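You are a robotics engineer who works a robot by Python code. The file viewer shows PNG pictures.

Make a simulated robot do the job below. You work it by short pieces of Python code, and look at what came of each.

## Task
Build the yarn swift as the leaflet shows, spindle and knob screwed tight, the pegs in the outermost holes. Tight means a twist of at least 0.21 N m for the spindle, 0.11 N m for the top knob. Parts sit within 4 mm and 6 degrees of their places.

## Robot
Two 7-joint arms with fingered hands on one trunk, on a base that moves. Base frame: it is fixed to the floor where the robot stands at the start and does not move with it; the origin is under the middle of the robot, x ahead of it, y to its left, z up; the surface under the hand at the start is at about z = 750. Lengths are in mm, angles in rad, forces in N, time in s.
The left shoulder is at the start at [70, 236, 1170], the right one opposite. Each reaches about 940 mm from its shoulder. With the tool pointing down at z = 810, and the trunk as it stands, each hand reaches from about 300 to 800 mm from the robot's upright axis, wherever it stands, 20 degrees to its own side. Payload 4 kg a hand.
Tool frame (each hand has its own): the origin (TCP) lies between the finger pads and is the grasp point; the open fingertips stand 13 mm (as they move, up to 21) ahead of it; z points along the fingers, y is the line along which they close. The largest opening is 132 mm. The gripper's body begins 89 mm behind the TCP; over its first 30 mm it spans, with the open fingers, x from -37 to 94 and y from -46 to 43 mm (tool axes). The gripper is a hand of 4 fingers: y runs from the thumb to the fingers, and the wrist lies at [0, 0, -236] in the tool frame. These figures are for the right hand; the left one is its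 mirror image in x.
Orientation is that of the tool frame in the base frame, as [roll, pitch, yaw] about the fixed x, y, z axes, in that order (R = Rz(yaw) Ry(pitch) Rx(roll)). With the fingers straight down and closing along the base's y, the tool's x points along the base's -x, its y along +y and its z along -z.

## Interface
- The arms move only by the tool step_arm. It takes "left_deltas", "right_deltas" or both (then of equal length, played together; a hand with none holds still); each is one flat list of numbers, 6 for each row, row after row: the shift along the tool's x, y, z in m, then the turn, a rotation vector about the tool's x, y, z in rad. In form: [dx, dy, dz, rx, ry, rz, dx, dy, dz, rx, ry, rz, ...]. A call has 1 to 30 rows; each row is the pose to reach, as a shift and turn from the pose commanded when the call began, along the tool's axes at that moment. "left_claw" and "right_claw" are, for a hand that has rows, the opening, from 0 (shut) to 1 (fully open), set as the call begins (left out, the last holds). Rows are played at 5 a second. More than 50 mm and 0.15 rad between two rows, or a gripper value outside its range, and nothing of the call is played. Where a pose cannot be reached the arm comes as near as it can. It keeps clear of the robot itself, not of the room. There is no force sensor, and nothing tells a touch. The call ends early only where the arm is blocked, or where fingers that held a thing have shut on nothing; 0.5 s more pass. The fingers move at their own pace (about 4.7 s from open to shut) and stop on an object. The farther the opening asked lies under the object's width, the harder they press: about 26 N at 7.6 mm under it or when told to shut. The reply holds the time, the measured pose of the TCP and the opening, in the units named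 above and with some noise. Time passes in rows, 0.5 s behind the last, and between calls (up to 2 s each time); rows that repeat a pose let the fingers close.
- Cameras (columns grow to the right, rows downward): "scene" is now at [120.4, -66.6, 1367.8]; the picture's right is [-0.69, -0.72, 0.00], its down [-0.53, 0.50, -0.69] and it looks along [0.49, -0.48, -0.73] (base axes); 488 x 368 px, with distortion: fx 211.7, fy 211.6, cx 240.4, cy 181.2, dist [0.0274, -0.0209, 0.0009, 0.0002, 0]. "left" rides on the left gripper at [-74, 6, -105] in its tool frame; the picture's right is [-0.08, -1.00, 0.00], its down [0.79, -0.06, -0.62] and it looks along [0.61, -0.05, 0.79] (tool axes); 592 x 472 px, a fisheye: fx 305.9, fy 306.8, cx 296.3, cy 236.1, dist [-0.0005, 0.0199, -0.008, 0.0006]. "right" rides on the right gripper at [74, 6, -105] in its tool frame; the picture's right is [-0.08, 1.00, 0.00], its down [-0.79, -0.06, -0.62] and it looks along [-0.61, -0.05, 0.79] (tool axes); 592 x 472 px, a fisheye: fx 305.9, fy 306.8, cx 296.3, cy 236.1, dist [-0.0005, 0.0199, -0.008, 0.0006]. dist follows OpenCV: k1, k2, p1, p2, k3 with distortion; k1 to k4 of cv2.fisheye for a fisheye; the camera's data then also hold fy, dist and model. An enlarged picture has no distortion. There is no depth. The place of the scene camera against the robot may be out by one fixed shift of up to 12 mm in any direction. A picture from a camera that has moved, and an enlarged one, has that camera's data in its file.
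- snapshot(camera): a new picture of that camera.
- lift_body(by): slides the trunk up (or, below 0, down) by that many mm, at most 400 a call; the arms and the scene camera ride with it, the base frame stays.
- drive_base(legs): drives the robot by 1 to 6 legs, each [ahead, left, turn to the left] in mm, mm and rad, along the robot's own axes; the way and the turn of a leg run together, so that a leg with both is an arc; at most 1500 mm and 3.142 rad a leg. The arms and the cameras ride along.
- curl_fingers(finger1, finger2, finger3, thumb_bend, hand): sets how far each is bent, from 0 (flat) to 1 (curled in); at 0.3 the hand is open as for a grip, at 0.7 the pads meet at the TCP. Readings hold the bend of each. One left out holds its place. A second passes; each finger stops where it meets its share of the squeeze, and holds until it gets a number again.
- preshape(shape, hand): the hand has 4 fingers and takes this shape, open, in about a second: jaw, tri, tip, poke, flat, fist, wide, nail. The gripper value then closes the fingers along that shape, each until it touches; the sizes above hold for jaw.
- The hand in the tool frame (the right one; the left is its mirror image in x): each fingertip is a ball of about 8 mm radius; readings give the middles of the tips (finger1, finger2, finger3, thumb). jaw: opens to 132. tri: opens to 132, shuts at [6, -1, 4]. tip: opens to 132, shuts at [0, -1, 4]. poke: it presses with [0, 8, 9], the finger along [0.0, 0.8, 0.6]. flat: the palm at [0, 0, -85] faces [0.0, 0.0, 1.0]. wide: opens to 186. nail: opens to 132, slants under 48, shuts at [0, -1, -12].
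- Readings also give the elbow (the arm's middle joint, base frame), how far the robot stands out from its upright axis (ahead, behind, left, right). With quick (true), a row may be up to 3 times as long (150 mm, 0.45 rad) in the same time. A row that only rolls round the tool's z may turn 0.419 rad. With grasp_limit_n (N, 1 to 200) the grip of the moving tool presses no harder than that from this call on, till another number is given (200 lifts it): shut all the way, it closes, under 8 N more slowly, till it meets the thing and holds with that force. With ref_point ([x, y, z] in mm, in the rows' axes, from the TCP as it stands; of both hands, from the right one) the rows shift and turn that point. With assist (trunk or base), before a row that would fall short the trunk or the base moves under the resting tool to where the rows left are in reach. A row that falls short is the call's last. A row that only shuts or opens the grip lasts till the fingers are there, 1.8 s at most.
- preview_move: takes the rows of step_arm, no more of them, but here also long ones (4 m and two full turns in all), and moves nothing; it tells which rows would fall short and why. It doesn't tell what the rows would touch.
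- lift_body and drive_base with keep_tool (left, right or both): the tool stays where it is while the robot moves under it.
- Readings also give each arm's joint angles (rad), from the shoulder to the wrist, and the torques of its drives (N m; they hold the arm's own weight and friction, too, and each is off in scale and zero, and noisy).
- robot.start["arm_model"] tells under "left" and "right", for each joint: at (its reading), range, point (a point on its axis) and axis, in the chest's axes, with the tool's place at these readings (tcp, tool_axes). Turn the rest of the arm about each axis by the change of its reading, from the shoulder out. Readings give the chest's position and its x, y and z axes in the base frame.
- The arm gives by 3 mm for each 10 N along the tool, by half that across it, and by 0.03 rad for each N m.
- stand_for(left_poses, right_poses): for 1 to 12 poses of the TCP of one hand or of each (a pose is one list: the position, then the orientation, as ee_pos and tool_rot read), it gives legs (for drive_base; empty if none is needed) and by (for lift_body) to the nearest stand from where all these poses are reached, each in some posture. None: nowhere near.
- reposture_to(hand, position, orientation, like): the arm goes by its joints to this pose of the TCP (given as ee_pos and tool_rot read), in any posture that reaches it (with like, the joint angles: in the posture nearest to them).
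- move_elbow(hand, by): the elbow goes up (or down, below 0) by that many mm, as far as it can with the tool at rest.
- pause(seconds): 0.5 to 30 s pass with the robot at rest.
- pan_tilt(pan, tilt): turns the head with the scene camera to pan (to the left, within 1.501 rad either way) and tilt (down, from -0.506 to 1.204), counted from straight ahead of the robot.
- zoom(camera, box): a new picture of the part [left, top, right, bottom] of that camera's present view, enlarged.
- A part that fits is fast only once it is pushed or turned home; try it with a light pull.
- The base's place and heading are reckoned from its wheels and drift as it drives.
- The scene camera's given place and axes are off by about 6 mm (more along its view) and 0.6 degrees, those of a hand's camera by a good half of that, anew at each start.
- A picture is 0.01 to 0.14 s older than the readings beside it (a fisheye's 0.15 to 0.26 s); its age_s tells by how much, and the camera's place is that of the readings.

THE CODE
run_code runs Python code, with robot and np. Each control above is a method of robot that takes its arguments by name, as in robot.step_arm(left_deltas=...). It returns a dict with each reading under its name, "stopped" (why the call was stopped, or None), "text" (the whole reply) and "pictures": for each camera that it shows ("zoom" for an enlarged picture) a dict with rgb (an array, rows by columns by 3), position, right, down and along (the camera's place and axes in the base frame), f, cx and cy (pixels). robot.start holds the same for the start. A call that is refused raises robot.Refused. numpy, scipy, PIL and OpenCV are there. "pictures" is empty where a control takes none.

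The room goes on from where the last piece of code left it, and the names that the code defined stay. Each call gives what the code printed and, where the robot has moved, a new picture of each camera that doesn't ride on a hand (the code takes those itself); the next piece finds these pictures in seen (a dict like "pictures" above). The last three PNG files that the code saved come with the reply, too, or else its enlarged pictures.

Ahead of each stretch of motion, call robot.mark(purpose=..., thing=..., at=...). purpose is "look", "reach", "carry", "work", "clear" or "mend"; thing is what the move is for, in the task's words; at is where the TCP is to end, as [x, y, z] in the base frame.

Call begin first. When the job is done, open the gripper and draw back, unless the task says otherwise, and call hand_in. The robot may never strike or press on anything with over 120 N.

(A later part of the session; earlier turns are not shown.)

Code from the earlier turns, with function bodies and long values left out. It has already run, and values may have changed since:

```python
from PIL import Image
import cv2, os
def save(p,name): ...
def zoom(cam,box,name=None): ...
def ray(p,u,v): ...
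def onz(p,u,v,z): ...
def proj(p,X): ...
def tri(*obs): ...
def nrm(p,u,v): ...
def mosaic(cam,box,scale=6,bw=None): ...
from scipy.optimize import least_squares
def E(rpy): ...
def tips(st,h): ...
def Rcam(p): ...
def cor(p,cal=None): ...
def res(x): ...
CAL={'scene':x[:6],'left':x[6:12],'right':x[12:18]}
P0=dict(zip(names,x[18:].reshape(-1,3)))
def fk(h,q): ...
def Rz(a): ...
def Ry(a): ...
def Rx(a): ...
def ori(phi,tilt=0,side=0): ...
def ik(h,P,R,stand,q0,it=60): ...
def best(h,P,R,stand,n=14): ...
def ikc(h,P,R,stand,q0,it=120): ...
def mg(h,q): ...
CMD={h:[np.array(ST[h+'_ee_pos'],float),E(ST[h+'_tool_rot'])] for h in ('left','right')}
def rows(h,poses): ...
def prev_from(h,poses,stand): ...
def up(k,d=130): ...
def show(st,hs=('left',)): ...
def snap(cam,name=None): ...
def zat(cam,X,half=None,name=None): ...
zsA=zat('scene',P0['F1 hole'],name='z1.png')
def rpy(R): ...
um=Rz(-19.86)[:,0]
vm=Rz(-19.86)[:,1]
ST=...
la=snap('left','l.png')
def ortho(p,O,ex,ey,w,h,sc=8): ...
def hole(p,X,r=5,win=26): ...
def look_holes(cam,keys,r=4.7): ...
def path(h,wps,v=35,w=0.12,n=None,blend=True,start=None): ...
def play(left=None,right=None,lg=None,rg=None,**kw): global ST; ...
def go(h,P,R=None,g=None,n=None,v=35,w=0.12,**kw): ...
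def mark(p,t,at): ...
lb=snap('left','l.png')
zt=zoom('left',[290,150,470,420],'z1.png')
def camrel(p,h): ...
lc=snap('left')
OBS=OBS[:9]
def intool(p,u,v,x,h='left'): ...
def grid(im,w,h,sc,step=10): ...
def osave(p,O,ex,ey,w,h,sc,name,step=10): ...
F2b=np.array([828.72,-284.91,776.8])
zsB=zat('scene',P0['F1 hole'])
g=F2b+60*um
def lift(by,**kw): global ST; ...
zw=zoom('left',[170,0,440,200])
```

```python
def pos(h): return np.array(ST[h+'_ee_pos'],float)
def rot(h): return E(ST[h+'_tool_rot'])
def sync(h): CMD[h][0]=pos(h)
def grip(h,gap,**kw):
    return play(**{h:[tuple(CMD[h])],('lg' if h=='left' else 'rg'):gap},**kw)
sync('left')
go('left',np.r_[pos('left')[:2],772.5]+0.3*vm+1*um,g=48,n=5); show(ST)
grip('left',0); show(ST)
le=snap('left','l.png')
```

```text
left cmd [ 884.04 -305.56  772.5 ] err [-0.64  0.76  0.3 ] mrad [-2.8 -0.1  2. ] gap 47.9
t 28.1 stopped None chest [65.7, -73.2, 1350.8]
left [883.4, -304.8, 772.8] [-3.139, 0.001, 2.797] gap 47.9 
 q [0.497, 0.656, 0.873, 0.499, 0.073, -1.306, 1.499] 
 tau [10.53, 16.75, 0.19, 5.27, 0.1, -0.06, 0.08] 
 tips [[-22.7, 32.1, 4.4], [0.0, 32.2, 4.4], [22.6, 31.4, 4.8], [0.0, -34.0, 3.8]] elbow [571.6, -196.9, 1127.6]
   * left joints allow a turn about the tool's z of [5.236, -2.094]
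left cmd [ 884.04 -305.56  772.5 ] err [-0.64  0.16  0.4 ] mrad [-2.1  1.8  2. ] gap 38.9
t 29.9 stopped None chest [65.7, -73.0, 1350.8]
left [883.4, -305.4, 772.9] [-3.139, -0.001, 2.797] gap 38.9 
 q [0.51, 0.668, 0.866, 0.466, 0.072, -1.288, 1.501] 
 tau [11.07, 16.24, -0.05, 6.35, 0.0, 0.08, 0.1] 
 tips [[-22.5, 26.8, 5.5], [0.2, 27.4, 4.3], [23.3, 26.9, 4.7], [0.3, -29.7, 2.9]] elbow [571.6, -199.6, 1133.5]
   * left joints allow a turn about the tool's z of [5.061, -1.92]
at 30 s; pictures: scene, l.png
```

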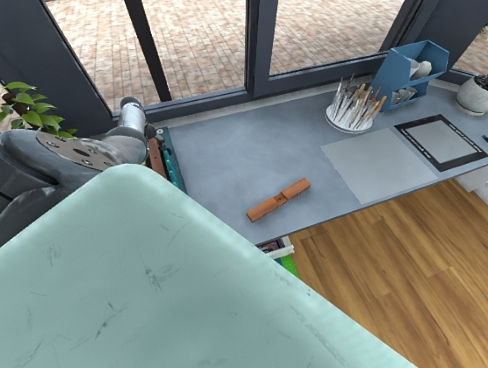

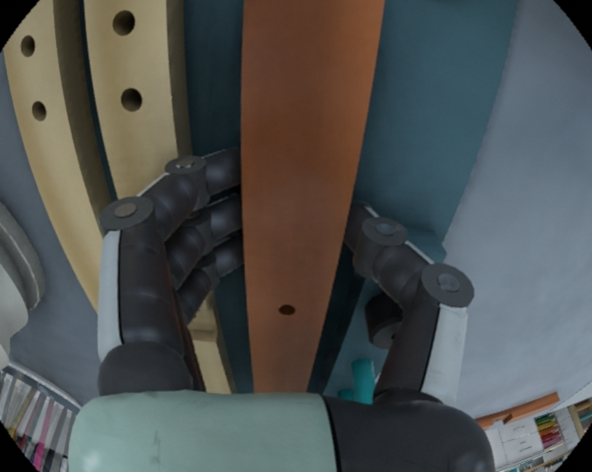

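```python
from scipy.ndimage import map_coordinates as mc
MOUNT={'left':(np.array([-74.5,6.,-105.1]),None),'right':(np.array([74.5,6.,-105.1]),None)}
def _mk(r_,a_):
    r_=np.array(r_)/np.linalg.norm(r_); a_=np.array(a_); a_=a_-r_*(a_@r_); a_/=np.linalg.norm(a_); return np.array([r_,np.cross(a_,r_),a_])
MOUNT={'left':(np.array([-74.5,6.,-105.1]),_mk([-.0768,-.997,0],[.6145,-.0473,.7875])),'right':(np.array([74.5,6.,-105.1]),_mk([-.0768,.997,0],[-.6145,-.0473,.7875]))}
def toolpic(p):
    q=dict(p); t,R=MOUNT[p['cam']]; q['position']=t; q['right'],q['down'],q['along']=R; return q
def tcp_of(p):
    "tool pose implied by the picture's camera pose"
    t,Rm=MOUNT[p['cam']]; R=Rcam(p)@Rm; return np.array(p['position'])-R@t,R
def edge(p,X,d,span=4,wv=(1,0,-1),along=None,L=3):
    "offset along d from X of the strongest edge"
    s=np.linspace(-span,span,int(span*40)+1); g=p['rgb'].astype(np.float32)@np.array(wv,np.float32); c=cor(p); pr=0
    for a in (np.linspace(-L,L,9) if along is not None else [0]):
        uv=proj(c,np.array(X)+(a*np.array(along) if along is not None else 0)+s[:,None]*np.array(d)); pr=pr+mc(g,[uv[:,1],uv[:,0]],order=1,mode='nearest')
    from scipy.ndimage import gaussian_filter1d as gf
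    dd=np.abs(gf(pr,5,order=1)); return s[dd.argmax()]
def bar_in_hand(w,z0,xs,xh,r,wv=(1,0,-1),zh=None):
    out=[]
    for x in xs:
        b=toolpic(snap('left')); u,v=proj(cor(b),[x,0,z0])[0]; v=max(v,40)
        z=zoom('left',[int(u-85),int(v-40),int(u+85),int(v+40)]); z['cam']='left'; z=toolpic(z)
        a=w/2+edge(z,[x,w/2,z0],[0,1,0],along=[1,0,0],wv=wv); b_=-w/2+edge(z,[x,-w/2,z0],[0,1,0],along=[1,0,0],wv=wv)
        o=cor(z)['position']; M=o+(np.array([x,(a+b_)/2,z0])-o)*w/(a-b_); out.append(M); print('x',x,'edges %.2f %.2f'%(a,b_),'mid',M)
    zh=z0 if zh is None else zh
    b=toolpic(snap('left')); u,v=proj(cor(b),[xh,0,zh])[0]; v=max(v,50)
    z=zoom('left',[int(u-50),int(v-50),int(u+50),int(v+50)]); z['cam']='left'; z=toolpic(z)
    hh=hole(z,[xh,0,zh],r); print('hole',hh)
    return np.array(out),hh,z
b0=bar_in_hand(44,-3,[-85,-60,-35,80,110],58,4.5)
mark('carry','upper foot',[380,-567,769])
go('left',np.r_[pos('left')[:2],908],v=30); show(ST)
b1=bar_in_hand(44,-3,[-85,-60,-35,80,110],58,4.5)
lf=snap('left','l.png'); zwa=zoom('left',[290,0,420,30],'z1.png'); zwa['cam']='left'; zwa['st']=ST
```

```text
x -85 edges 24.55 -19.95 mid [-84.9    2.36  -4.19]
x -60 edges 24.50 -19.95 mid [-60.16   2.33  -4.07]
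x -35 edges 24.45 -19.95 mid [-35.37   2.3   -3.95]
x 80 edges 24.25 -20.05 mid [78.94  2.14 -3.72]
x 110 edges 24.20 -20.05 mid [108.95   2.1   -3.6 ]
hole (array([58.79,  2.23, -3.  ]), array([275.35, 285.74]), np.float64(4.548628756159567), np.float64(0.06473763940348887))
left cmd [ 883.4 -305.4  908. ] err [ 2.2  0.6 -1.8] mrad [-1.9 -3.6  2. ] gap 38.8
t 32.3 stopped None chest [66.1, -73.2, 1350.7]
left [885.6, -304.8, 906.2] [-3.141, 0.004, 2.797] gap 38.8 
 q [0.414, 0.597, 0.873, 1.028, 0.145, -1.744, 1.454] 
 tau [10.88, 17.72, 0.38, 6.93, 0.08, -0.09, 0.05] 
 tips [[-22.5, 26.8, 5.5], [0.2, 27.4, 4.3], [23.3, 26.9, 4.7], [0.3, -29.7, 2.9]] elbow [553.5, -187.5, 1108.1]
   * left joints allow a turn about the tool's z of [6.109, -2.793]
x -85 edges 24.90 -20.60 mid [-84.7    2.32  -6.48]
x -60 edges 24.80 -20.35 mid [-60.4    2.36  -5.69]
x -35 edges 24.65 -20.20 mid [-35.77   2.32  -5.  ]
x 80 edges 23.80 -19.40 mid [82.89  2.1  -1.04]
x 110 edges 23.65 -19.10 mid [115.43   2.13   0.09]
hole (array([56.82,  2.32, -3.  ]), array([275.57, 273.04]), np.float64(4.37120158692409), np.float64(0.14421797285161064))
at 32 s; pictures: scene, l.png, z1.png
```

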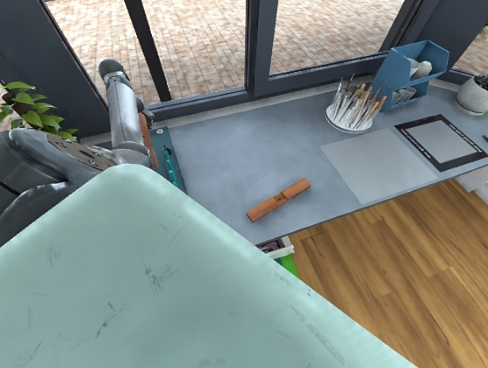

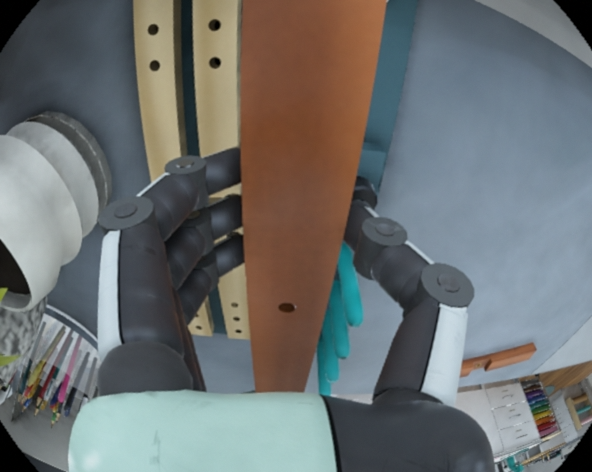

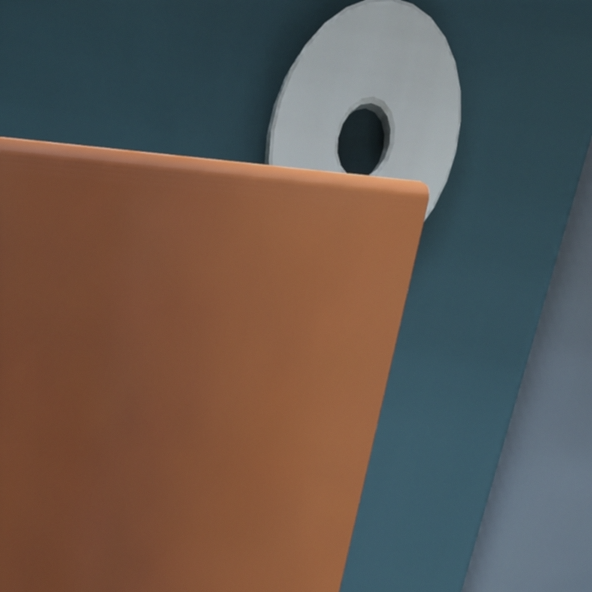

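```python
C=np.array([321.2,-557.5,761.]); A0=-8.8; e2=Rz(A0)[:,0]; e1=Rz(A0)[:,1]; ez=np.array([0,0,1.])
stand=[66,-73,-79,181]
Rr=ori(A0,32)
q0=[.6,.6,-1.37,1.5,-.43,-.4,-.8]
for P in (np.r_[(C-270*e2)[:2],900],np.r_[(C-200*e2)[:2],775],np.r_[(C-130*e2)[:2],766]):
    q,e,el=ikc('right',P,Rr,stand,q0); print(mg('right',q),round(e*300),q,el.round())
for q0 in ([.3,.3,-.6,1.7,0,-.9,-1.2],[.3,.2,-.2,1.7,0.3,-1.2,-1.5]):
  for P in (np.r_[(C-270*e2)[:2],900],np.r_[(C-130*e2)[:2],766]):
    q,e,el=ik('right',P,Rr,stand,q0); print(mg('right',q),round(e*300),q,el.round())
```

```text
0.45 0 [ 1.05  0.96 -1.59  2.06 -0.73 -0.29 -0.41] [-376. -425. 1240.]
0.87 0 [ 0.77  0.66 -1.49  1.65 -0.6  -0.34 -0.67] [-295. -422. 1142.]
0.85 0 [ 0.8   0.46 -1.5   1.48 -0.61 -0.36 -0.65] [-230. -438. 1126.]
0.0 0 [ 0.23  0.56 -0.38  1.99 -1.46 -0.59 -0.67] [-303. -312. 1065.]
0.54 0 [ 0.28  0.23 -0.62  1.42 -0.93 -0.74 -1.23] [-187. -313. 1029.]
0.08 0 [ 0.26  0.62 -0.46  2.   -1.39 -0.55 -0.65] [-319. -322. 1079.]
0.2 0 [ 0.04 -0.2  -0.03  1.44 -0.86 -1.14 -1.93] [ -74. -215. 1012.]
at 32 s; pictures: none, as the robot has not moved
```

```python
P=np.r_[(C-250*e2)[:2],870]
q,e,el=ik('right',P,Rr,stand,[.65,.65,-1.15,1.9,-.8,-.45,-.7]); print(q,el)
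mark('reach','base of the swift',np.r_[(C-130*e2)[:2],766])
ST=robot.reposture_to(hand='right',position=[float(a) for a in P],orientation=rpy(Rr),like=[float(a) for a in q]); show(ST,('right',))
CMD['right']=[P,Rr]
ST=robot.preshape(shape='tip',hand='right'); show(ST,('right',))
ra=snap('right','r.png')
b2=bar_in_hand(44,-3,[-85,-35,110],58,4.5)
```

```text
[ 0.64  0.84 -1.12  1.95 -0.92 -0.4  -0.58] [-353.96 -388.7  1156.26]
t 36.6 stopped None chest [65.5, -73.5, 1349.2]
right [73.6, -517.9, 869.9] [-3.14, 0.56, 2.985] gap 132.1 
 q [0.63, 0.838, -1.107, 1.967, -0.929, -0.417, -0.569] 
 tau [8.79, 4.12, 7.66, 5.83, 0.91, 0.17, -0.06] 
 tips [[22.9, 74.0, 5.3], [-0.2, 74.1, 4.9], [-22.7, 74.4, 4.8], [-0.6, -75.5, 4.3]] elbow [-351.9, -390.5, 1153.5]
t 37.5 stopped None chest [65.5, -73.5, 1349.2]
right [73.5, -517.8, 869.9] [-3.14, 0.56, 2.985] gap 132.2 
 q [0.628, 0.838, -1.107, 1.967, -0.929, -0.417, -0.569] 
 tau [8.59, 5.54, 7.83, 5.58, 0.85, 0.15, -0.02] 
 tips [[23.3, 99.9, -10.2], [-0.2, 74.1, 4.9], [-23.4, 99.8, -9.5], [0.2, -76.3, 4.4]] elbow [-351.9, -390.5, 1153.5]
x -85 edges 24.90 -20.35 mid [-84.75   2.42  -5.92]
x -35 edges 24.55 -20.15 mid [-35.64   2.28  -4.65]
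x 110 edges 23.45 -19.60 mid [114.1    1.8   -0.67]
hole (array([57.37,  2.11, -3.  ]), array([277.39, 276.66]), np.float64(4.447996792745642), np.float64(0.09047853988487686))
at 38 s; pictures: scene, r.png
```

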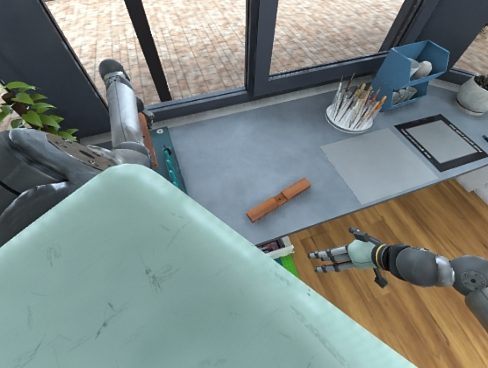

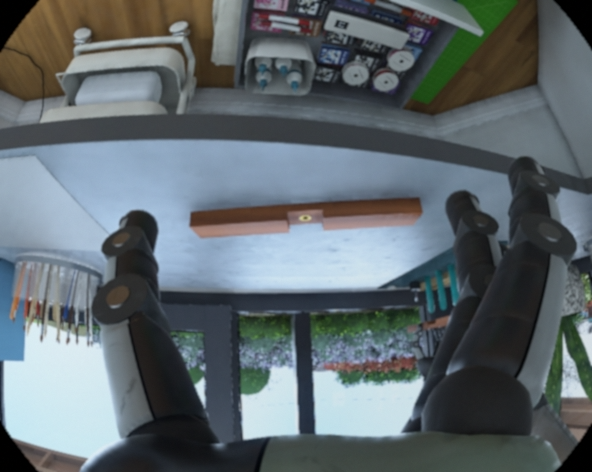

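```python
zrA=zat('right',C,half=50); zrA2=zat('right',C,half=125); zsC=zat('scene',C)
print(hole(zsC,C,4.0))
Rl=ori(A0,-1.5)
Pl=np.r_[(C+58.5*e2-1.5*e1)[:2],806]
p0=pos('left'); sync('left')
pl=path('left',[(p0-110*vm-25*um+[0,0,10],ori(-19,-1.5)),(Pl+[70,25,25],Rl),(Pl,Rl)],v=38)
pr=path('right',[(np.r_[(C-200*e2)[:2],775],Rr)],n=len(pl))
print(robot.preview_move(left_deltas=rows('left',pl),right_deltas=rows('right',pr))['text'])
```

```text
(array([ 320.95, -557.51,  761.  ]), array([248.7 , 189.49]), np.float64(3.977859966778258), np.float64(0.033845570574403405))
every row is in reach
left fingertips at the last pose, as now bent (base frame): [[405.0, -545.0, 801.0], [382.0, -542.0, 801.0], [359.0, -538.0, 802.0], [373.0, -597.0, 803.0]]
right fingertips at the last pose, as now bent (base frame): [[114.0, -424.0, 771.0], [138.0, -454.0, 771.0], [153.0, -430.0, 796.0], [114.0, -602.0, 772.0]]
at 38 s; pictures: scene, 217_zoom.png, 219_zoom.png, 221_zoom.png
```

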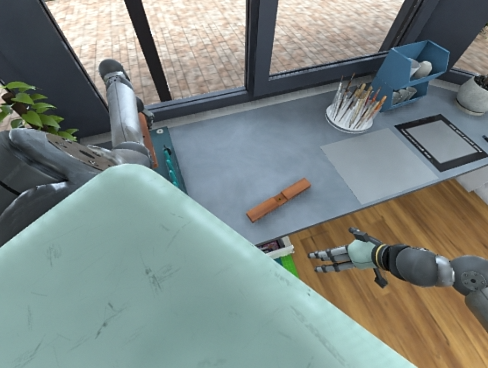

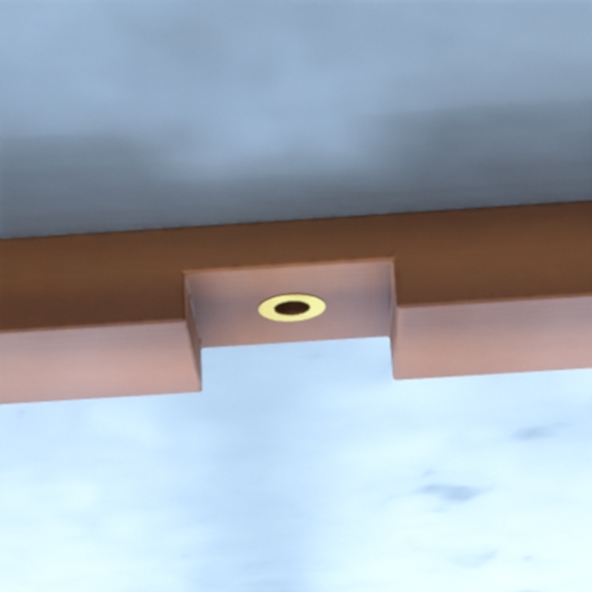

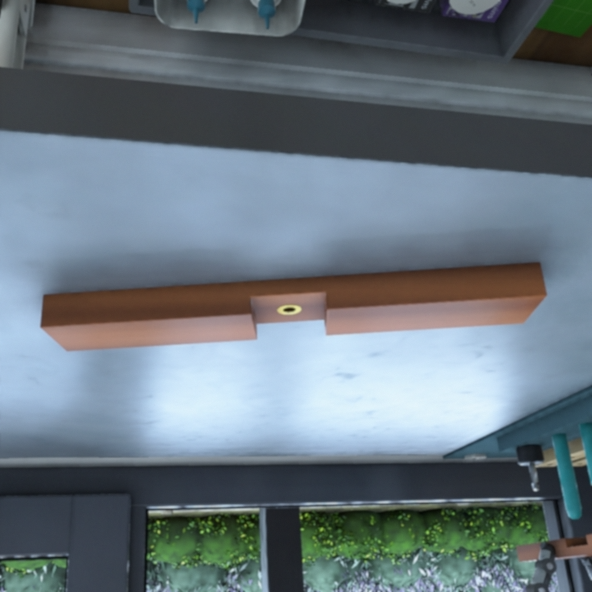

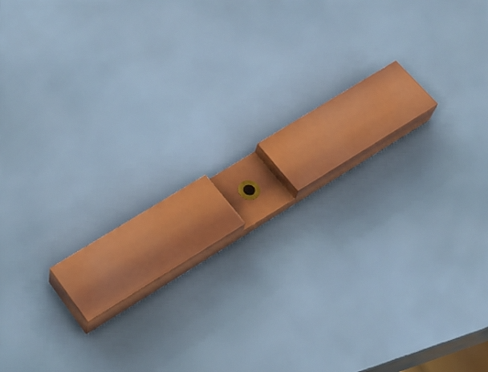

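```python
print(tri((cor(zrA),292,307.5),(cor(zsC),248.7,189.5)))
mark('carry','upper foot',np.r_[Pl[:2],769])
play(left=pl,right=pr); show(ST,('left','right'))
zsD=zat('scene',C+[0,0,20],name='z1.png'); zrB=zat('right',C+[0,0,20],half=110); Image.fromarray(zrB['rgb'][::-1,::-1]).save('z2.png'); lg_=snap('left','l.png')
```

```text
(array([ 320.82, -557.62,  761.83]), [0.49, 0.49])
left cmd [ 378.78 -567.93  806.  ] err [-0.38 -1.57 -0.9 ] mrad [-2.3  2.2  1.1] gap 39.0
right cmd [ 123.55 -526.9   775.  ] err [-0.15 -0.2  -1.  ] mrad [-1.6 -1.3 -3.8] gap 132.1
t 42.1 stopped None chest [65.0, -75.4, 1349.4]
left [378.4, -569.5, 805.1] [-3.139, -0.028, 2.989] gap 39.0 
 q [0.279, 0.002, -0.157, 1.421, 0.553, -1.724, 2.4] 
 tau [14.47, -0.85, 0.51, 7.45, 0.09, -0.29, 0.09] 
 tips [[-22.5, 26.8, 5.5], [0.2, 27.4, 4.3], [23.3, 26.9, 4.7], [0.3, -29.7, 2.9]] elbow [336.7, -227.0, 1022.9]
right [123.4, -527.1, 774.0] [-3.14, 0.56, 2.985] gap 132.1 
 q [0.565, 0.628, -1.196, 1.646, -0.733, -0.435, -0.805] 
 tau [9.43, 2.69, 7.14, 6.49, 0.66, 0.29, 0.04] 
 tips [[23.4, 101.3, -10.4], [-0.2, 74.1, 4.9], [-23.4, 102.4, -11.6], [0.2, -76.3, 4.4]] elbow [-289.6, -387.9, 1104.3]
   * left joints allow a turn about the tool's z of [6.283, -1.222]
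   * right joints allow a turn about the tool's z of [4.712, -2.793]
at 42 s; pictures: scene, z1.png, z2.png, l.png
```

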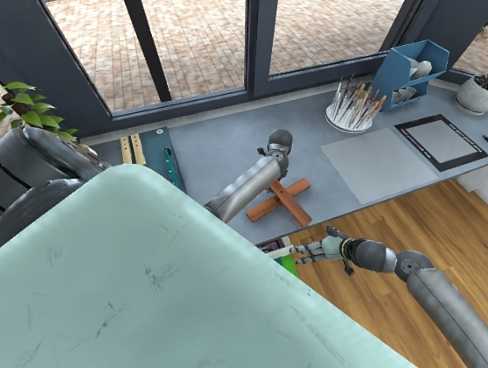

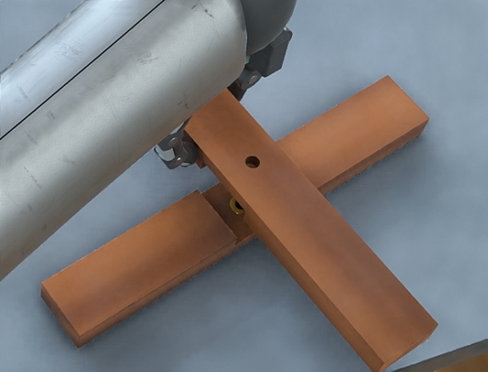

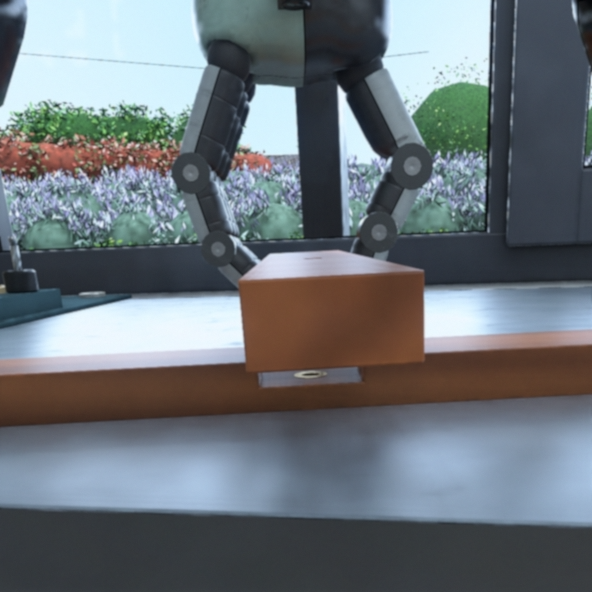

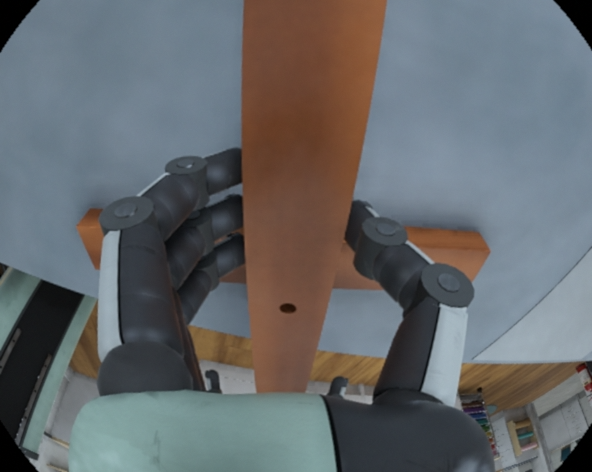

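```python
from scipy.ndimage import gaussian_filter1d as gf1
def barmodel(L,W,H,N,upn,holes):
    "origin at centre of the underside, x along the bar"
    if upn: prof=[(-L/2,0),(L/2,0),(L/2,H),(N/2,H),(N/2,H/2),(-N/2,H/2),(-N/2,H),(-L/2,H)]; mid=(0,H/2)
    else: prof=[(-L/2,H),(L/2,H),(L/2,0),(N/2,0),(N/2,H/2),(-N/2,H/2),(-N/2,0),(-L/2,0)]; mid=(H/2,H)
    P=[];D=[]
    def seg(a,b):
        a=np.array(a,float);b=np.array(b,float); l=np.linalg.norm(b-a); n=int(np.clip(round(l/22)*5,4,24))
        for t in (np.arange(n)+1)/(n+1): P.append(a+t*(b-a)); D.append((b-a)/l)
    for i,(x,z) in enumerate(prof):
        x2,z2=prof[(i+1)%8]; seg((x,-W/2,z),(x,W/2,z))
        for y in (-W/2,W/2): seg((x,y,z),(x2,y,z2))
    for x,r in holes:
        z=H/2 if (upn and x==0) else H
        for a in np.linspace(0,2*np.pi,16,endpoint=False): P.append([x+r*np.cos(a),r*np.sin(a),z]); D.append([-np.sin(a),np.cos(a),0])
    boxes=[([-L/2,-W/2,0],[-N/2,W/2,H]),([N/2,-W/2,0],[L/2,W/2,H]),([-N/2-1,-W/2,mid[0]],[N/2+1,W/2,mid[1]])]
    return dict(P=np.array(P),D=np.array(D),boxes=boxes)
def Rp(x): return Rz(x[5])@Ry(x[4])@Rx(x[3])
def occluded(o,X,objs):
    occ=np.zeros(len(X),bool)
    for m,x in objs:
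        R=Rp(x); oo=R.T@(o-x[:3]); d=(X-o)@R; d[np.abs(d)<1e-9]=1e-9
        for lo,hi in m['boxes']:
            t1=(np.array(lo)+0.15-oo)/d;t2=(np.array(hi)-0.15-oo)/d
            tn=np.minimum(t1,t2).max(1);tf=np.maximum(t1,t2).min(1); occ|=(tn<tf)&(tn<1)&(tf>0)
    return occ
def hand_spheres():
    S=[]
    for h in ('left','right'):
        T_,R=pos(h),rot(h)
        for i,t in enumerate(ST[h+'_fingertips']):
            t=np.array(t); sg=-1 if i==3 else 1; ay=abs(t[1])
            pts=np.array([t,[t[0],sg*(ay*0.72+19),-19],[t[0],sg*min(28+ay*0.65,52+max(0,ay-74)*.6),-50],[t[0],sg*33,-90]])
            for a,b in zip(pts[:-1],pts[1:]):
                for s_ in np.linspace(0,1,5): S.append((T_+R@(a+s_*(b-a)),13))
        for z in (-125,-160): S.append((T_+R@[0,0,z],47))
        w=T_+R@[0,0,-236]; el=np.array(ST[h+'_elbow'])
        for s_ in np.linspace(0,1,14): S.append((w+s_*(el-w),48))
    return S
def handocc(o,X,S):
    occ=np.zeros(len(X),bool); d=X-o; L=np.linalg.norm(d,axis=1); d=d/L[:,None]
    for c,r in S:
        t=d@(c-o); occ|=(np.linalg.norm(o+d*t[:,None]-c,axis=1)<r)&(t>0)&(t<L)
    return occ
def fit(pics,objs,sig,spans=(5,3,1.5,1.0,1.0),camsig=(1.2,.003),draw=None):
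    xs=[np.array(x,float) for _,x in objs]; x00=np.concatenate(xs); ms=[m for m,_ in objs]
    keys=[]
    for p in pics:
        k=(p['cam'],tuple(p['position']))
        if k not in keys: keys.append(k)
    ki=[keys.index((p['cam'],tuple(p['position']))) for p in pics]
    n=len(x00); x=np.r_[x00,np.zeros(6*len(keys))]; S=hand_spheres(); sg=np.concatenate(sig)
    def cam(i,x): return cor(pics[i],{pics[i]['cam']:CAL[pics[i]['cam']]+x[n+6*ki[i]:n+6*ki[i]+6]})
    for span in spans:
        M=[]; ob=[(m,x[6*j:6*j+6]) for j,m in enumerate(ms)]
        for i,p in enumerate(pics):
            c=cam(i,x); im=p['rgb'].astype(np.float32); Hh,Ww=im.shape[:2]
            for j,(m,xj) in enumerate(ob):
                R=Rp(xj); X=m['P']@R.T+xj[:3]; dep=(X-c['position'])@c['along']
                uv=proj(c,X); t=proj(c,X+0.1*m['D']@R.T)-uv; tl=np.linalg.norm(t,axis=1); t/=tl[:,None]+1e-12; nn=np.c_[-t[:,1],t[:,0]]
                ok=(dep>20)&(uv[:,0]>8)&(uv[:,0]<Ww-8)&(uv[:,1]>8)&(uv[:,1]<Hh-8)&~occluded(c['position'],X,ob)&~handocc(c['position'],X,S)
                idx=np.where(ok)[0]
                if not len(idx): continue
                pm=c['f']/dep[idx]; s=np.linspace(-1,1,61)[None]*np.maximum(span*pm,2.5)[:,None]
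                U=uv[idx,0,None]+s*nn[idx,0,None];V=uv[idx,1,None]+s*nn[idx,1,None]
                G=np.sqrt(sum(gf1(mc(im[...,k],[V,U],order=1,mode='nearest'),3,axis=1,order=1)**2 for k in range(3)))/(s[:,1]-s[:,0])[:,None]
                b=(G*np.exp(-0.5*np.linspace(-1,1,61)**2*(1.0 if span>1.2 else 0))).argmax(1); st=G[np.arange(len(idx)),b]; good=(st>3)&(b>4)&(b<56)
                tg=uv[idx]+s[np.arange(len(idx)),b][:,None]*nn[idx]
                M.append((i,j,idx[good],tg[good],nn[idx][good],np.hypot(0.6,0.2*pm[good])))
        def rs(x):
            cs=[cam(i,x) for i in range(len(pics))]; out=[]; Rs=[Rp(x[6*j:6*j+6]) for j in range(len(ms))]
            for i,j,idx,tg,nn,sd in M:
                if len(idx):
                    r_=((proj(cs[i],ms[j]['P'][idx]@Rs[j].T+x[6*j:6*j+3])-tg)*nn).sum(1)/sd; k=max(1,span)
                    out.append(np.sign(r_)*k*np.sqrt(np.log1p((r_/k)**2))*0.6)
            out.append((x[:n]-x00)/sg); out.append(x[n:]/np.tile([camsig[0]]*3+[camsig[1]]*3,len(keys)))
            return np.concatenate(out)
        so=least_squares(rs,x,x_scale=np.r_[np.ones(n),np.tile([1,1,1,.003,.003,.003],len(keys))],max_nfev=25); x=so.x
    ims=[]
    for i,p in enumerate(pics):
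        k=2 if p['cam']=='scene' else 1; im=cv2.resize(p['rgb'],None,fx=k,fy=k,interpolation=cv2.INTER_CUBIC); c=cam(i,x)
        for i2,j,idx,tg,nn,sd in M:
            if i2==i and len(idx):
                uv=proj(c,ms[j]['P'][idx]@Rp(x[6*j:6*j+6]).T+x[6*j:6*j+3]); r_=np.abs(((uv-tg)*nn).sum(1)/sd)
                for a,rr in zip(uv,r_): cv2.circle(im,(int(round((a[0]+.5)*k-.5)),int(round((a[1]+.5)*k-.5))),1,(0,255,0) if rr<1 else (255,0,0),-1)
        ims.append(im[::-1,::-1] if p['cam']=='right' else im)
    if draw: tile(ims,draw)
    for k,key in enumerate(keys): print(key[0],x[n+6*k:n+6*k+3],x[n+6*k+3:n+6*k+6]*1000)
    cov=np.linalg.inv(so.jac.T@so.jac)
    if len(ms)>1:
        A=np.zeros((6,len(x))); A[:,n-6:n]=np.eye(6); A[:,:6]=-np.eye(6); print('sd of last-first',np.sqrt(np.diag(A@cov@A.T)))
    global FITCAMS; FITCAMS={key:x[n+6*k:n+6*k+6] for k,key in enumerate(keys)}
    return [x[6*j:6*j+6] for j in range(len(ms))]
def fc(p): return cor(p,{p['cam']:CAL[p['cam']]+FITCAMS[(p['cam'],tuple(p['position']))]})
def tile(ims,name,maxw=1800):
    rowsI=[[]];w=0
    for im in ims:
        if w+im.shape[1]>maxw and rowsI[-1]: rowsI.append([]);w=0
        rowsI[-1].append(im);w+=im.shape[1]
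    W=max(sum(i.shape[1] for i in r_) for r_ in rowsI); H=sum(max(i.shape[0] for i in r_) for r_ in rowsI); o=np.zeros((H,W,3),np.uint8);y=0
    for r_ in rowsI:
        x=0
        for i in r_: o[y:y+i.shape[0],x:x+i.shape[1]]=i;x+=i.shape[1]
        y+=max(i.shape[0] for i in r_)
    Image.fromarray(o).save(name)
mF1=barmodel(300,44,22,45,True,[(0,4.0)]); mF2=barmodel(300,44,22,45,False,[(0,4.5)])
def picsF():
    return [zat('scene',C+[0,0,15]),zat('right',C+[0,0,20],half=75),zat('right',C,half=190),zat('left',C+[0,0,20],half=80),zat('left',C-100*e1,half=80),zat('left',C+135*e1,half=50),zat('left',pos('left')+50*e2,half=90)]
pics=picsF()
xF1,xF2=fit(pics,[(mF1,[321,-557.5,750,0,0,A0+90]),(mF2,[321,-559,786.5,0,0,A0])],[[3,3,1.5,.15,.15,1],[3,3,3,1.5,1.5,1.5]],draw='f.png')
print(xF1,xF2,xF2-xF1)
```

```text
scene [-0.02  0.42 -0.15] [-2.2   0.67 -0.22]
right [ 1.29 -1.15 -2.29] [0.82 3.07 0.73]
left [ 1.92 -1.66 -2.34] [2.8  2.33 0.06]
sd of last-first [0.2  0.16 0.11 0.25 0.13 0.08]
[ 318.91 -556.35  748.9     0.05    0.01   81.15] [ 322.38 -560.17  788.53   -0.72    0.23   -8.42] [  3.47  -3.82  39.63  -0.77   0.22 -89.57]
at 42 s; pictures: f.png
```

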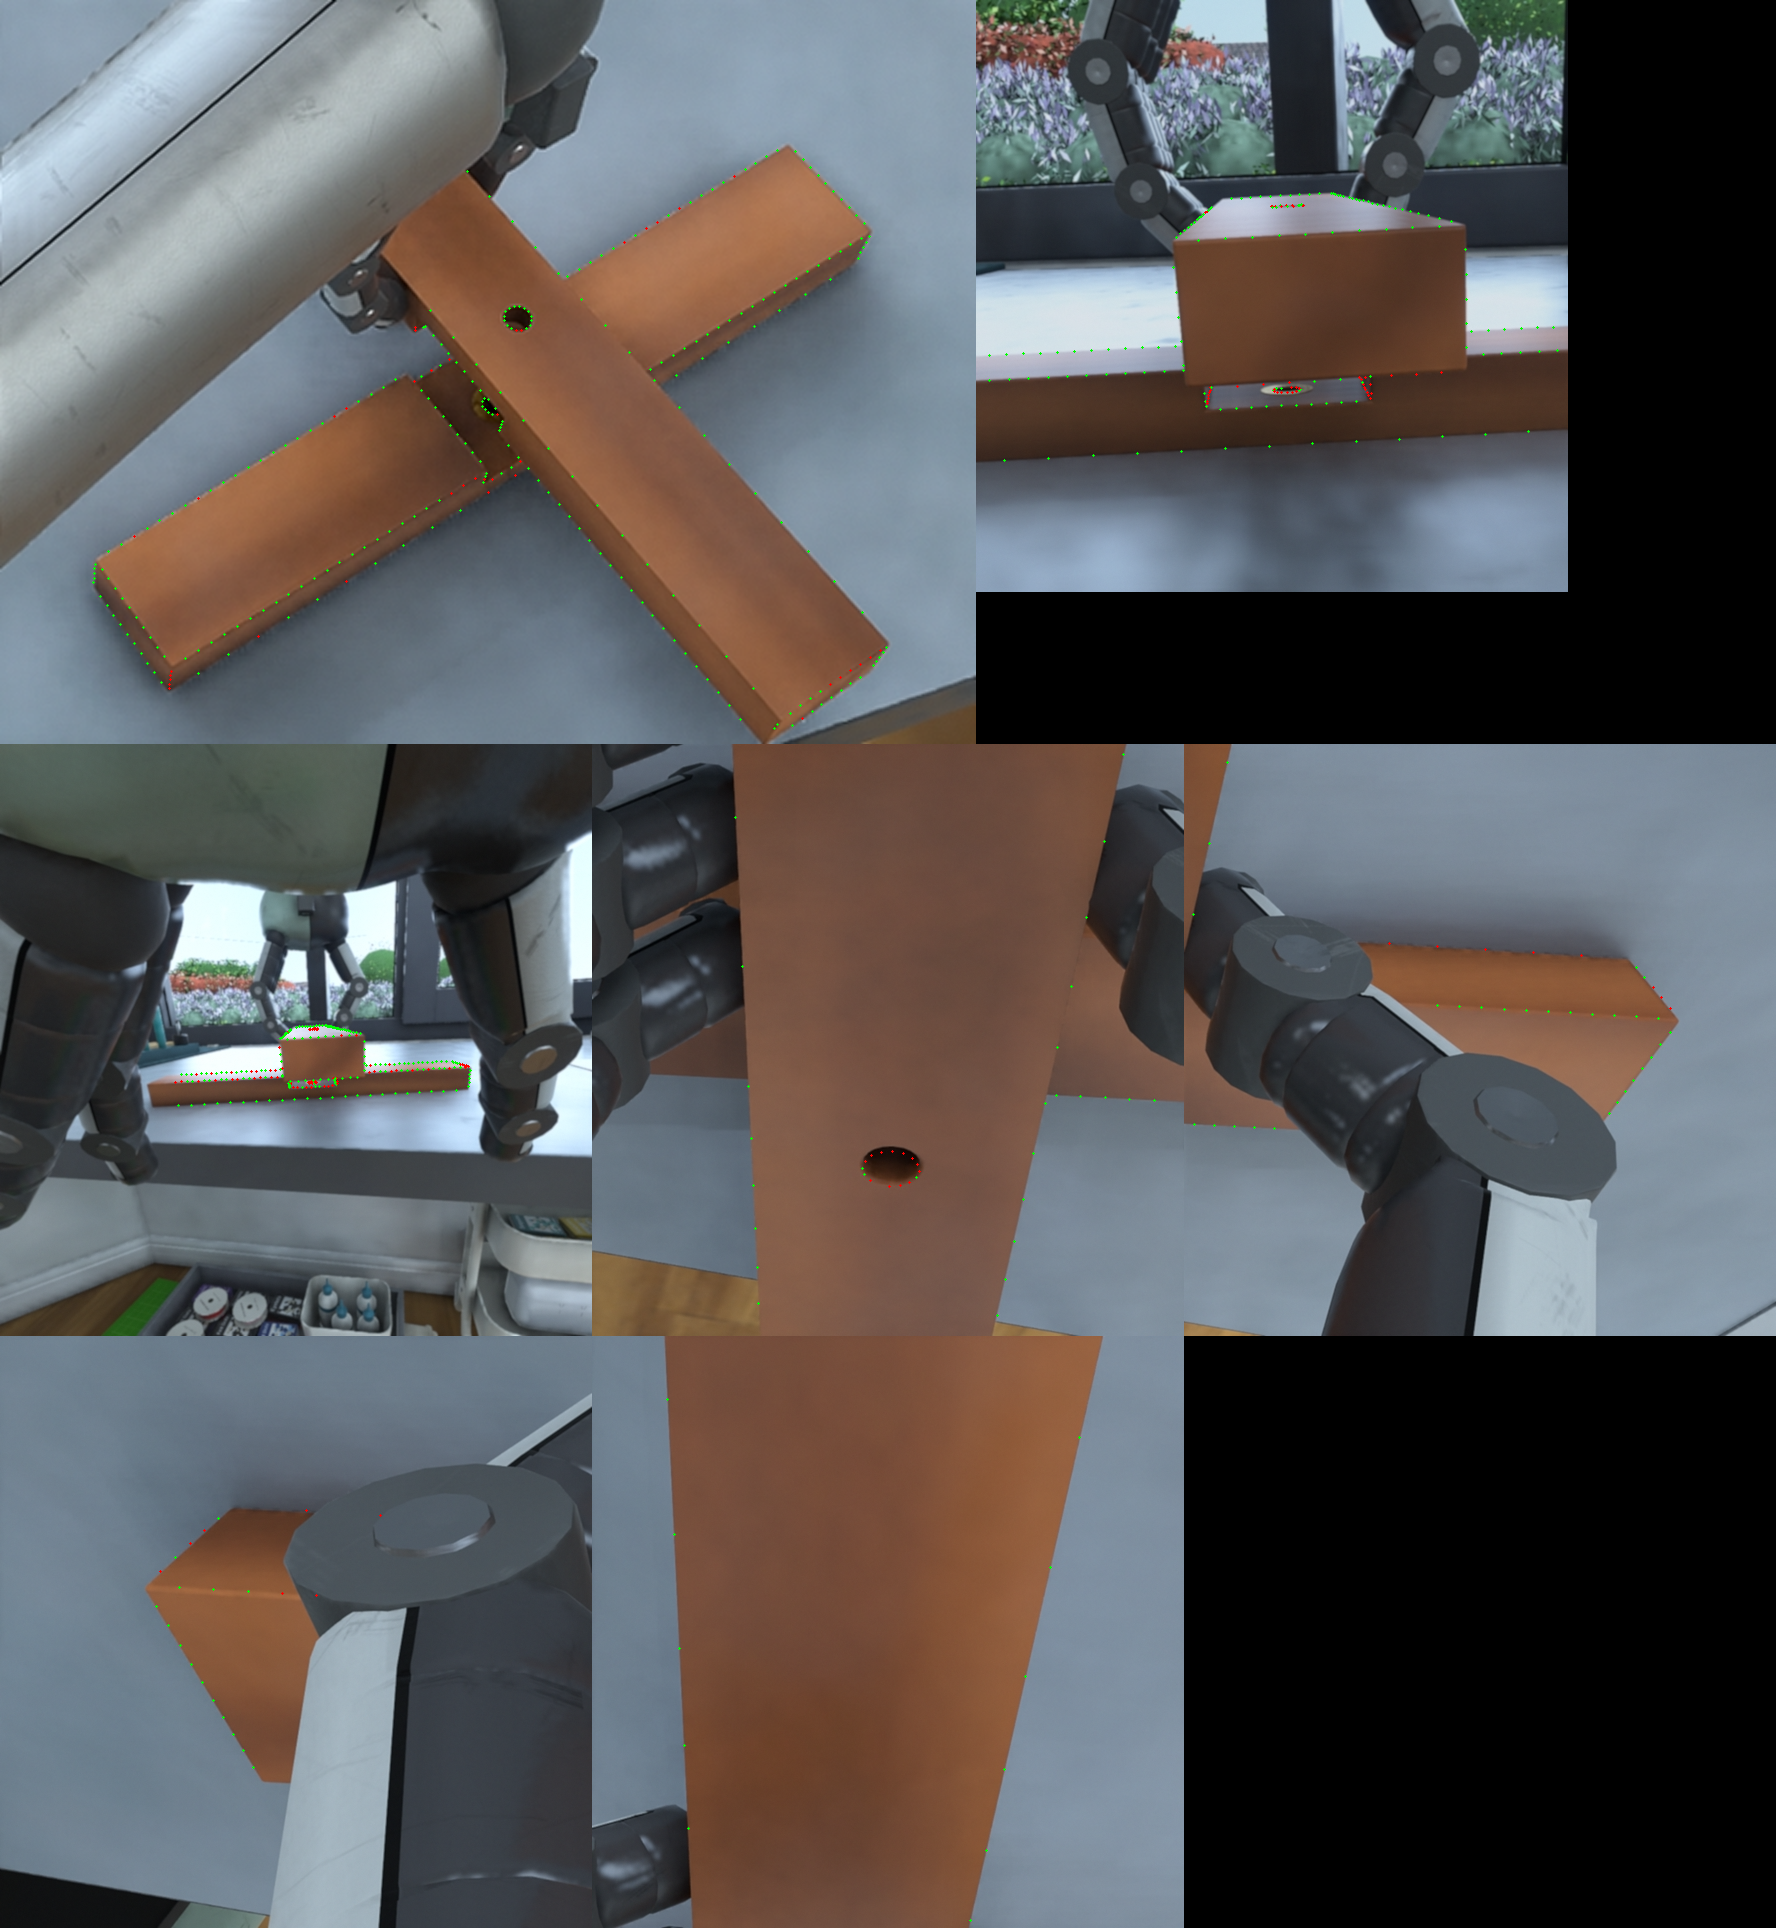

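```python
def ptfit(obs,objs0,sig,dims0=(),dsig=(),camsig=(1.5,.003)):
    "obs: (pic,u,v,obj,fn(dims)->point in object frame,sd px)"
    keys=[]
    for o in obs:
        k=(o[0]['cam'],tuple(o[0]['position']))
        if k not in keys: keys.append(k)
    x00=np.r_[np.concatenate(objs0),dims0]; sg=np.r_[np.concatenate(sig),dsig]; n=len(x00); no=6*len(objs0)
    def rs(x):
        out=[]
        for p,u,v,j,fn,sd in obs:
            k=keys.index((p['cam'],tuple(p['position']))); c=cor(p,{p['cam']:CAL[p['cam']]+x[n+6*k:n+6*k+6]})
            X=Rp(x[6*j:6*j+6])@np.array(fn(x[no:n]) if callable(fn) else fn,float)+x[6*j:6*j+3]; out+=list((proj(c,X)[0]-[u,v])/sd)
        return np.r_[out,(x[:n]-x00)/sg,x[n:]/np.tile([camsig[0]]*3+[camsig[1]]*3,len(keys))]
    so=least_squares(rs,np.r_[x00,np.zeros(6*len(keys))],x_scale=np.r_[np.ones(n),np.tile([1,1,1,.003,.003,.003],len(keys))]); x=so.x
    print('res',so.fun[:2*len(obs)].round(1))
    for k,key in enumerate(keys): print(key[0],x[n+6*k:n+6*k+3],x[n+6*k+3:n+6*k+6]*1000)
    global FITCAMS; FITCAMS={key:x[n+6*k:n+6*k+6] for k,key in enumerate(keys)}
    return [x[6*j:6*j+6] for j in range(len(objs0))],x[no:n]
def cn(a,b,c): return lambda d:[a*d[0]/2,b*d[1]/2,c*d[2]]
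def nt(a,b,c): return lambda d:[a*d[3]/2,b*d[1]/2,c*d[2]]
S_=lambda u,v:(pics[0],(u+.5)/2-.5,(v+.5)/2-.5); R_=lambda u,v:(pics[1],591-(u-976),591-v)
obs=[(*S_(518,318),1,cn(0,0,1),.5),(*S_(889,645),1,cn(-1,-1,1),.8),(*S_(784,722),1,cn(-1,1,1),.8),(*S_(788,146),0,cn(-1,-1,1),.8),(*S_(871,232),0,cn(-1,1,1),.8),(*S_(95,566),0,cn(1,-1,1),.8),(*S_(172,667),0,cn(1,1,1),.8),(*S_(169,690),0,cn(1,1,0),.8),(*S_(409,375),0,nt(1,-1,1),.8),
(*R_(1174,241),1,cn(-1,1,1),1.2),(*R_(1467,224),1,cn(-1,-1,1),1.2),(*R_(1186,385),1,cn(-1,1,0),1.2),(*R_(1467,369),1,cn(-1,-1,0),1.2),(*R_(1288,206),1,cn(0,0,1),1),(*R_(1286,388.5),0,cn(0,0,.5),1),(*R_(1206,410),0,nt(1,1,.5),1.2),(*R_(1372,401),0,nt(-1,1,.5),1.2),
(pics[3],891.5-592,1165.5-744,1,cn(0,0,1),1),(pics[4],1680-1184,1021-744,0,cn(-1,-1,1),1.5),(pics[4],1626-1184,959-744,0,cn(-1,-1,0),1.5),(pics[5],145,1586-1336,0,cn(1,-1,1),2),(pics[5],234,1508-1336,0,cn(1,-1,0),2),(pics[5],262,1782-1336,0,cn(1,1,1),2)]
(xa,xb),d=ptfit(obs,[[321,-557.5,750,0,0,A0+90],xF2],[[3,3,1.5,.15,.15,1],[5,5,5,1.5,1.5,1.5]],[300,44,22,45],[.5,1,2,1],camsig=(2,.003)); print(xa,xb,xb-xa,d)
mF1=barmodel(*d,True,[(0,4.0)]); mF2=barmodel(*d,False,[(0,4.5)])
xF1,xF2=fit(pics,[(mF1,xa),(mF2,xb)],[[3,3,1.5,.15,.15,1],[3,3,3,1.5,1.5,1.5]],camsig=(2,.003))
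print(xF1,xF2,xF2-xF1)
```

```text
res [ 0.1  1.   0.2 -0.  -1.2 -1.2  0.4 -0.2  0.6 -0.3  0.7 -2.1 -0.1  0.7 -0.3  1.9 -0.5 -0.2  0.4  1.   0.4 -0.3 -0.8 -0.7 -0.2 -0.1  0.1  0.1 -0.6 -1.1  0.5
  0.8  0.5  0.4  0.1  0.2 -1.2 -0.8  1.6  0.6  0.6  0.4 -1.2  0.4  0.2 -1. ]
scene [-0.16  0.78  0.47] [-1.29  1.58  0.43]
right [ 1.56 -0.5  -0.61] [ 0.37  1.66 -0.01]
left [ 2.33 -0.89 -2.25] [ 1.79  1.39 -0.82]
[ 318.09 -556.51  749.86    0.02   -0.03   81.19] [ 321.85 -560.45  789.22   -0.41    0.3    -8.51] [  3.76  -3.95  39.36  -0.43   0.33 -89.7 ] [299.99  43.23  21.44  44.74]
scene [0.36 0.67 1.1 ] [-2.7   1.55 -1.03]
right [ 1.82 -0.24 -0.88] [ 1.51 -0.02  1.55]
left [ 1.71 -0.27 -1.58] [ 2.67  2.77 -0.3 ]
sd of last-first [0.19 0.16 0.11 0.26 0.15 0.1 ]
[ 317.69 -556.41  749.89   -0.02   -0.05   81.18] [ 321.37 -560.29  789.36   -0.95    0.27   -8.52] [  3.68  -3.87  39.47  -0.93   0.32 -89.7 ]
at 42 s; pictures: none, as the robot has not moved
```

```python
def xf(h,xn,xt):
    dR=Rp(xt)@Rp(xn).T; return np.array(xt[:3])+dR@(CMD[h][0]-np.array(xn[:3])),dR@CMD[h][1]
xn=(xF2+xb)/2; x1=(xF1+xa)/2; xt=np.r_[x1[:2],x1[2]+25,0,0,x1[5]-90]
P,R=xf('left',xn,xt); go('left',P,R,n=3)
pics=picsF()
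xF1,xF2=fit(pics,[(mF1,x1),(mF2,xt)],[[3,3,1.5,.15,.15,1],[3,3,3,1.5,1.5,1.5]],camsig=(2,.003),draw='f.png')
print(xF1,xF2,xF2-xF1); show(ST)
```

```text
left cmd [ 374.91 -564.51  791.88] err [-0.41 -0.99  0.72] mrad [-3.   2.3 -1.9] gap 39.0
scene [1.16 1.   1.44] [-1.45  1.47 -0.1 ]
right [ 1.3  -0.2   0.53] [2.18 0.44 1.63]
left [ 0.06  1.03 -1.7 ] [1.47 2.03 0.69]
sd of last-first [0.17 0.22 0.1  0.31 0.16 0.1 ]
[ 317.93 -557.65  749.33    0.02   -0.05   81.15] [ 317.45 -555.85  777.31    0.07   -0.06   -9.2 ] [ -0.48   1.8   27.98   0.05  -0.01 -90.34]
t 43.1 stopped None chest [65.0, -75.4, 1349.4]
left [374.5, -565.5, 792.6] [3.133, -0.023, 2.981] gap 39.0 
 q [0.272, -0.005, -0.164, 1.395, 0.553, -1.696, 2.4] 
 tau [14.94, -1.95, 0.76, 7.26, -0.08, -0.21, 0.04] 
 tips [[-22.5, 26.8, 5.5], [0.2, 27.4, 4.3], [23.3, 26.9, 4.7], [0.3, -29.7, 2.9]] elbow [333.9, -224.3, 1022.4]
   * left joints allow a turn about the tool's z of [6.283, -1.222]
at 43 s; pictures: scene, f.png
```

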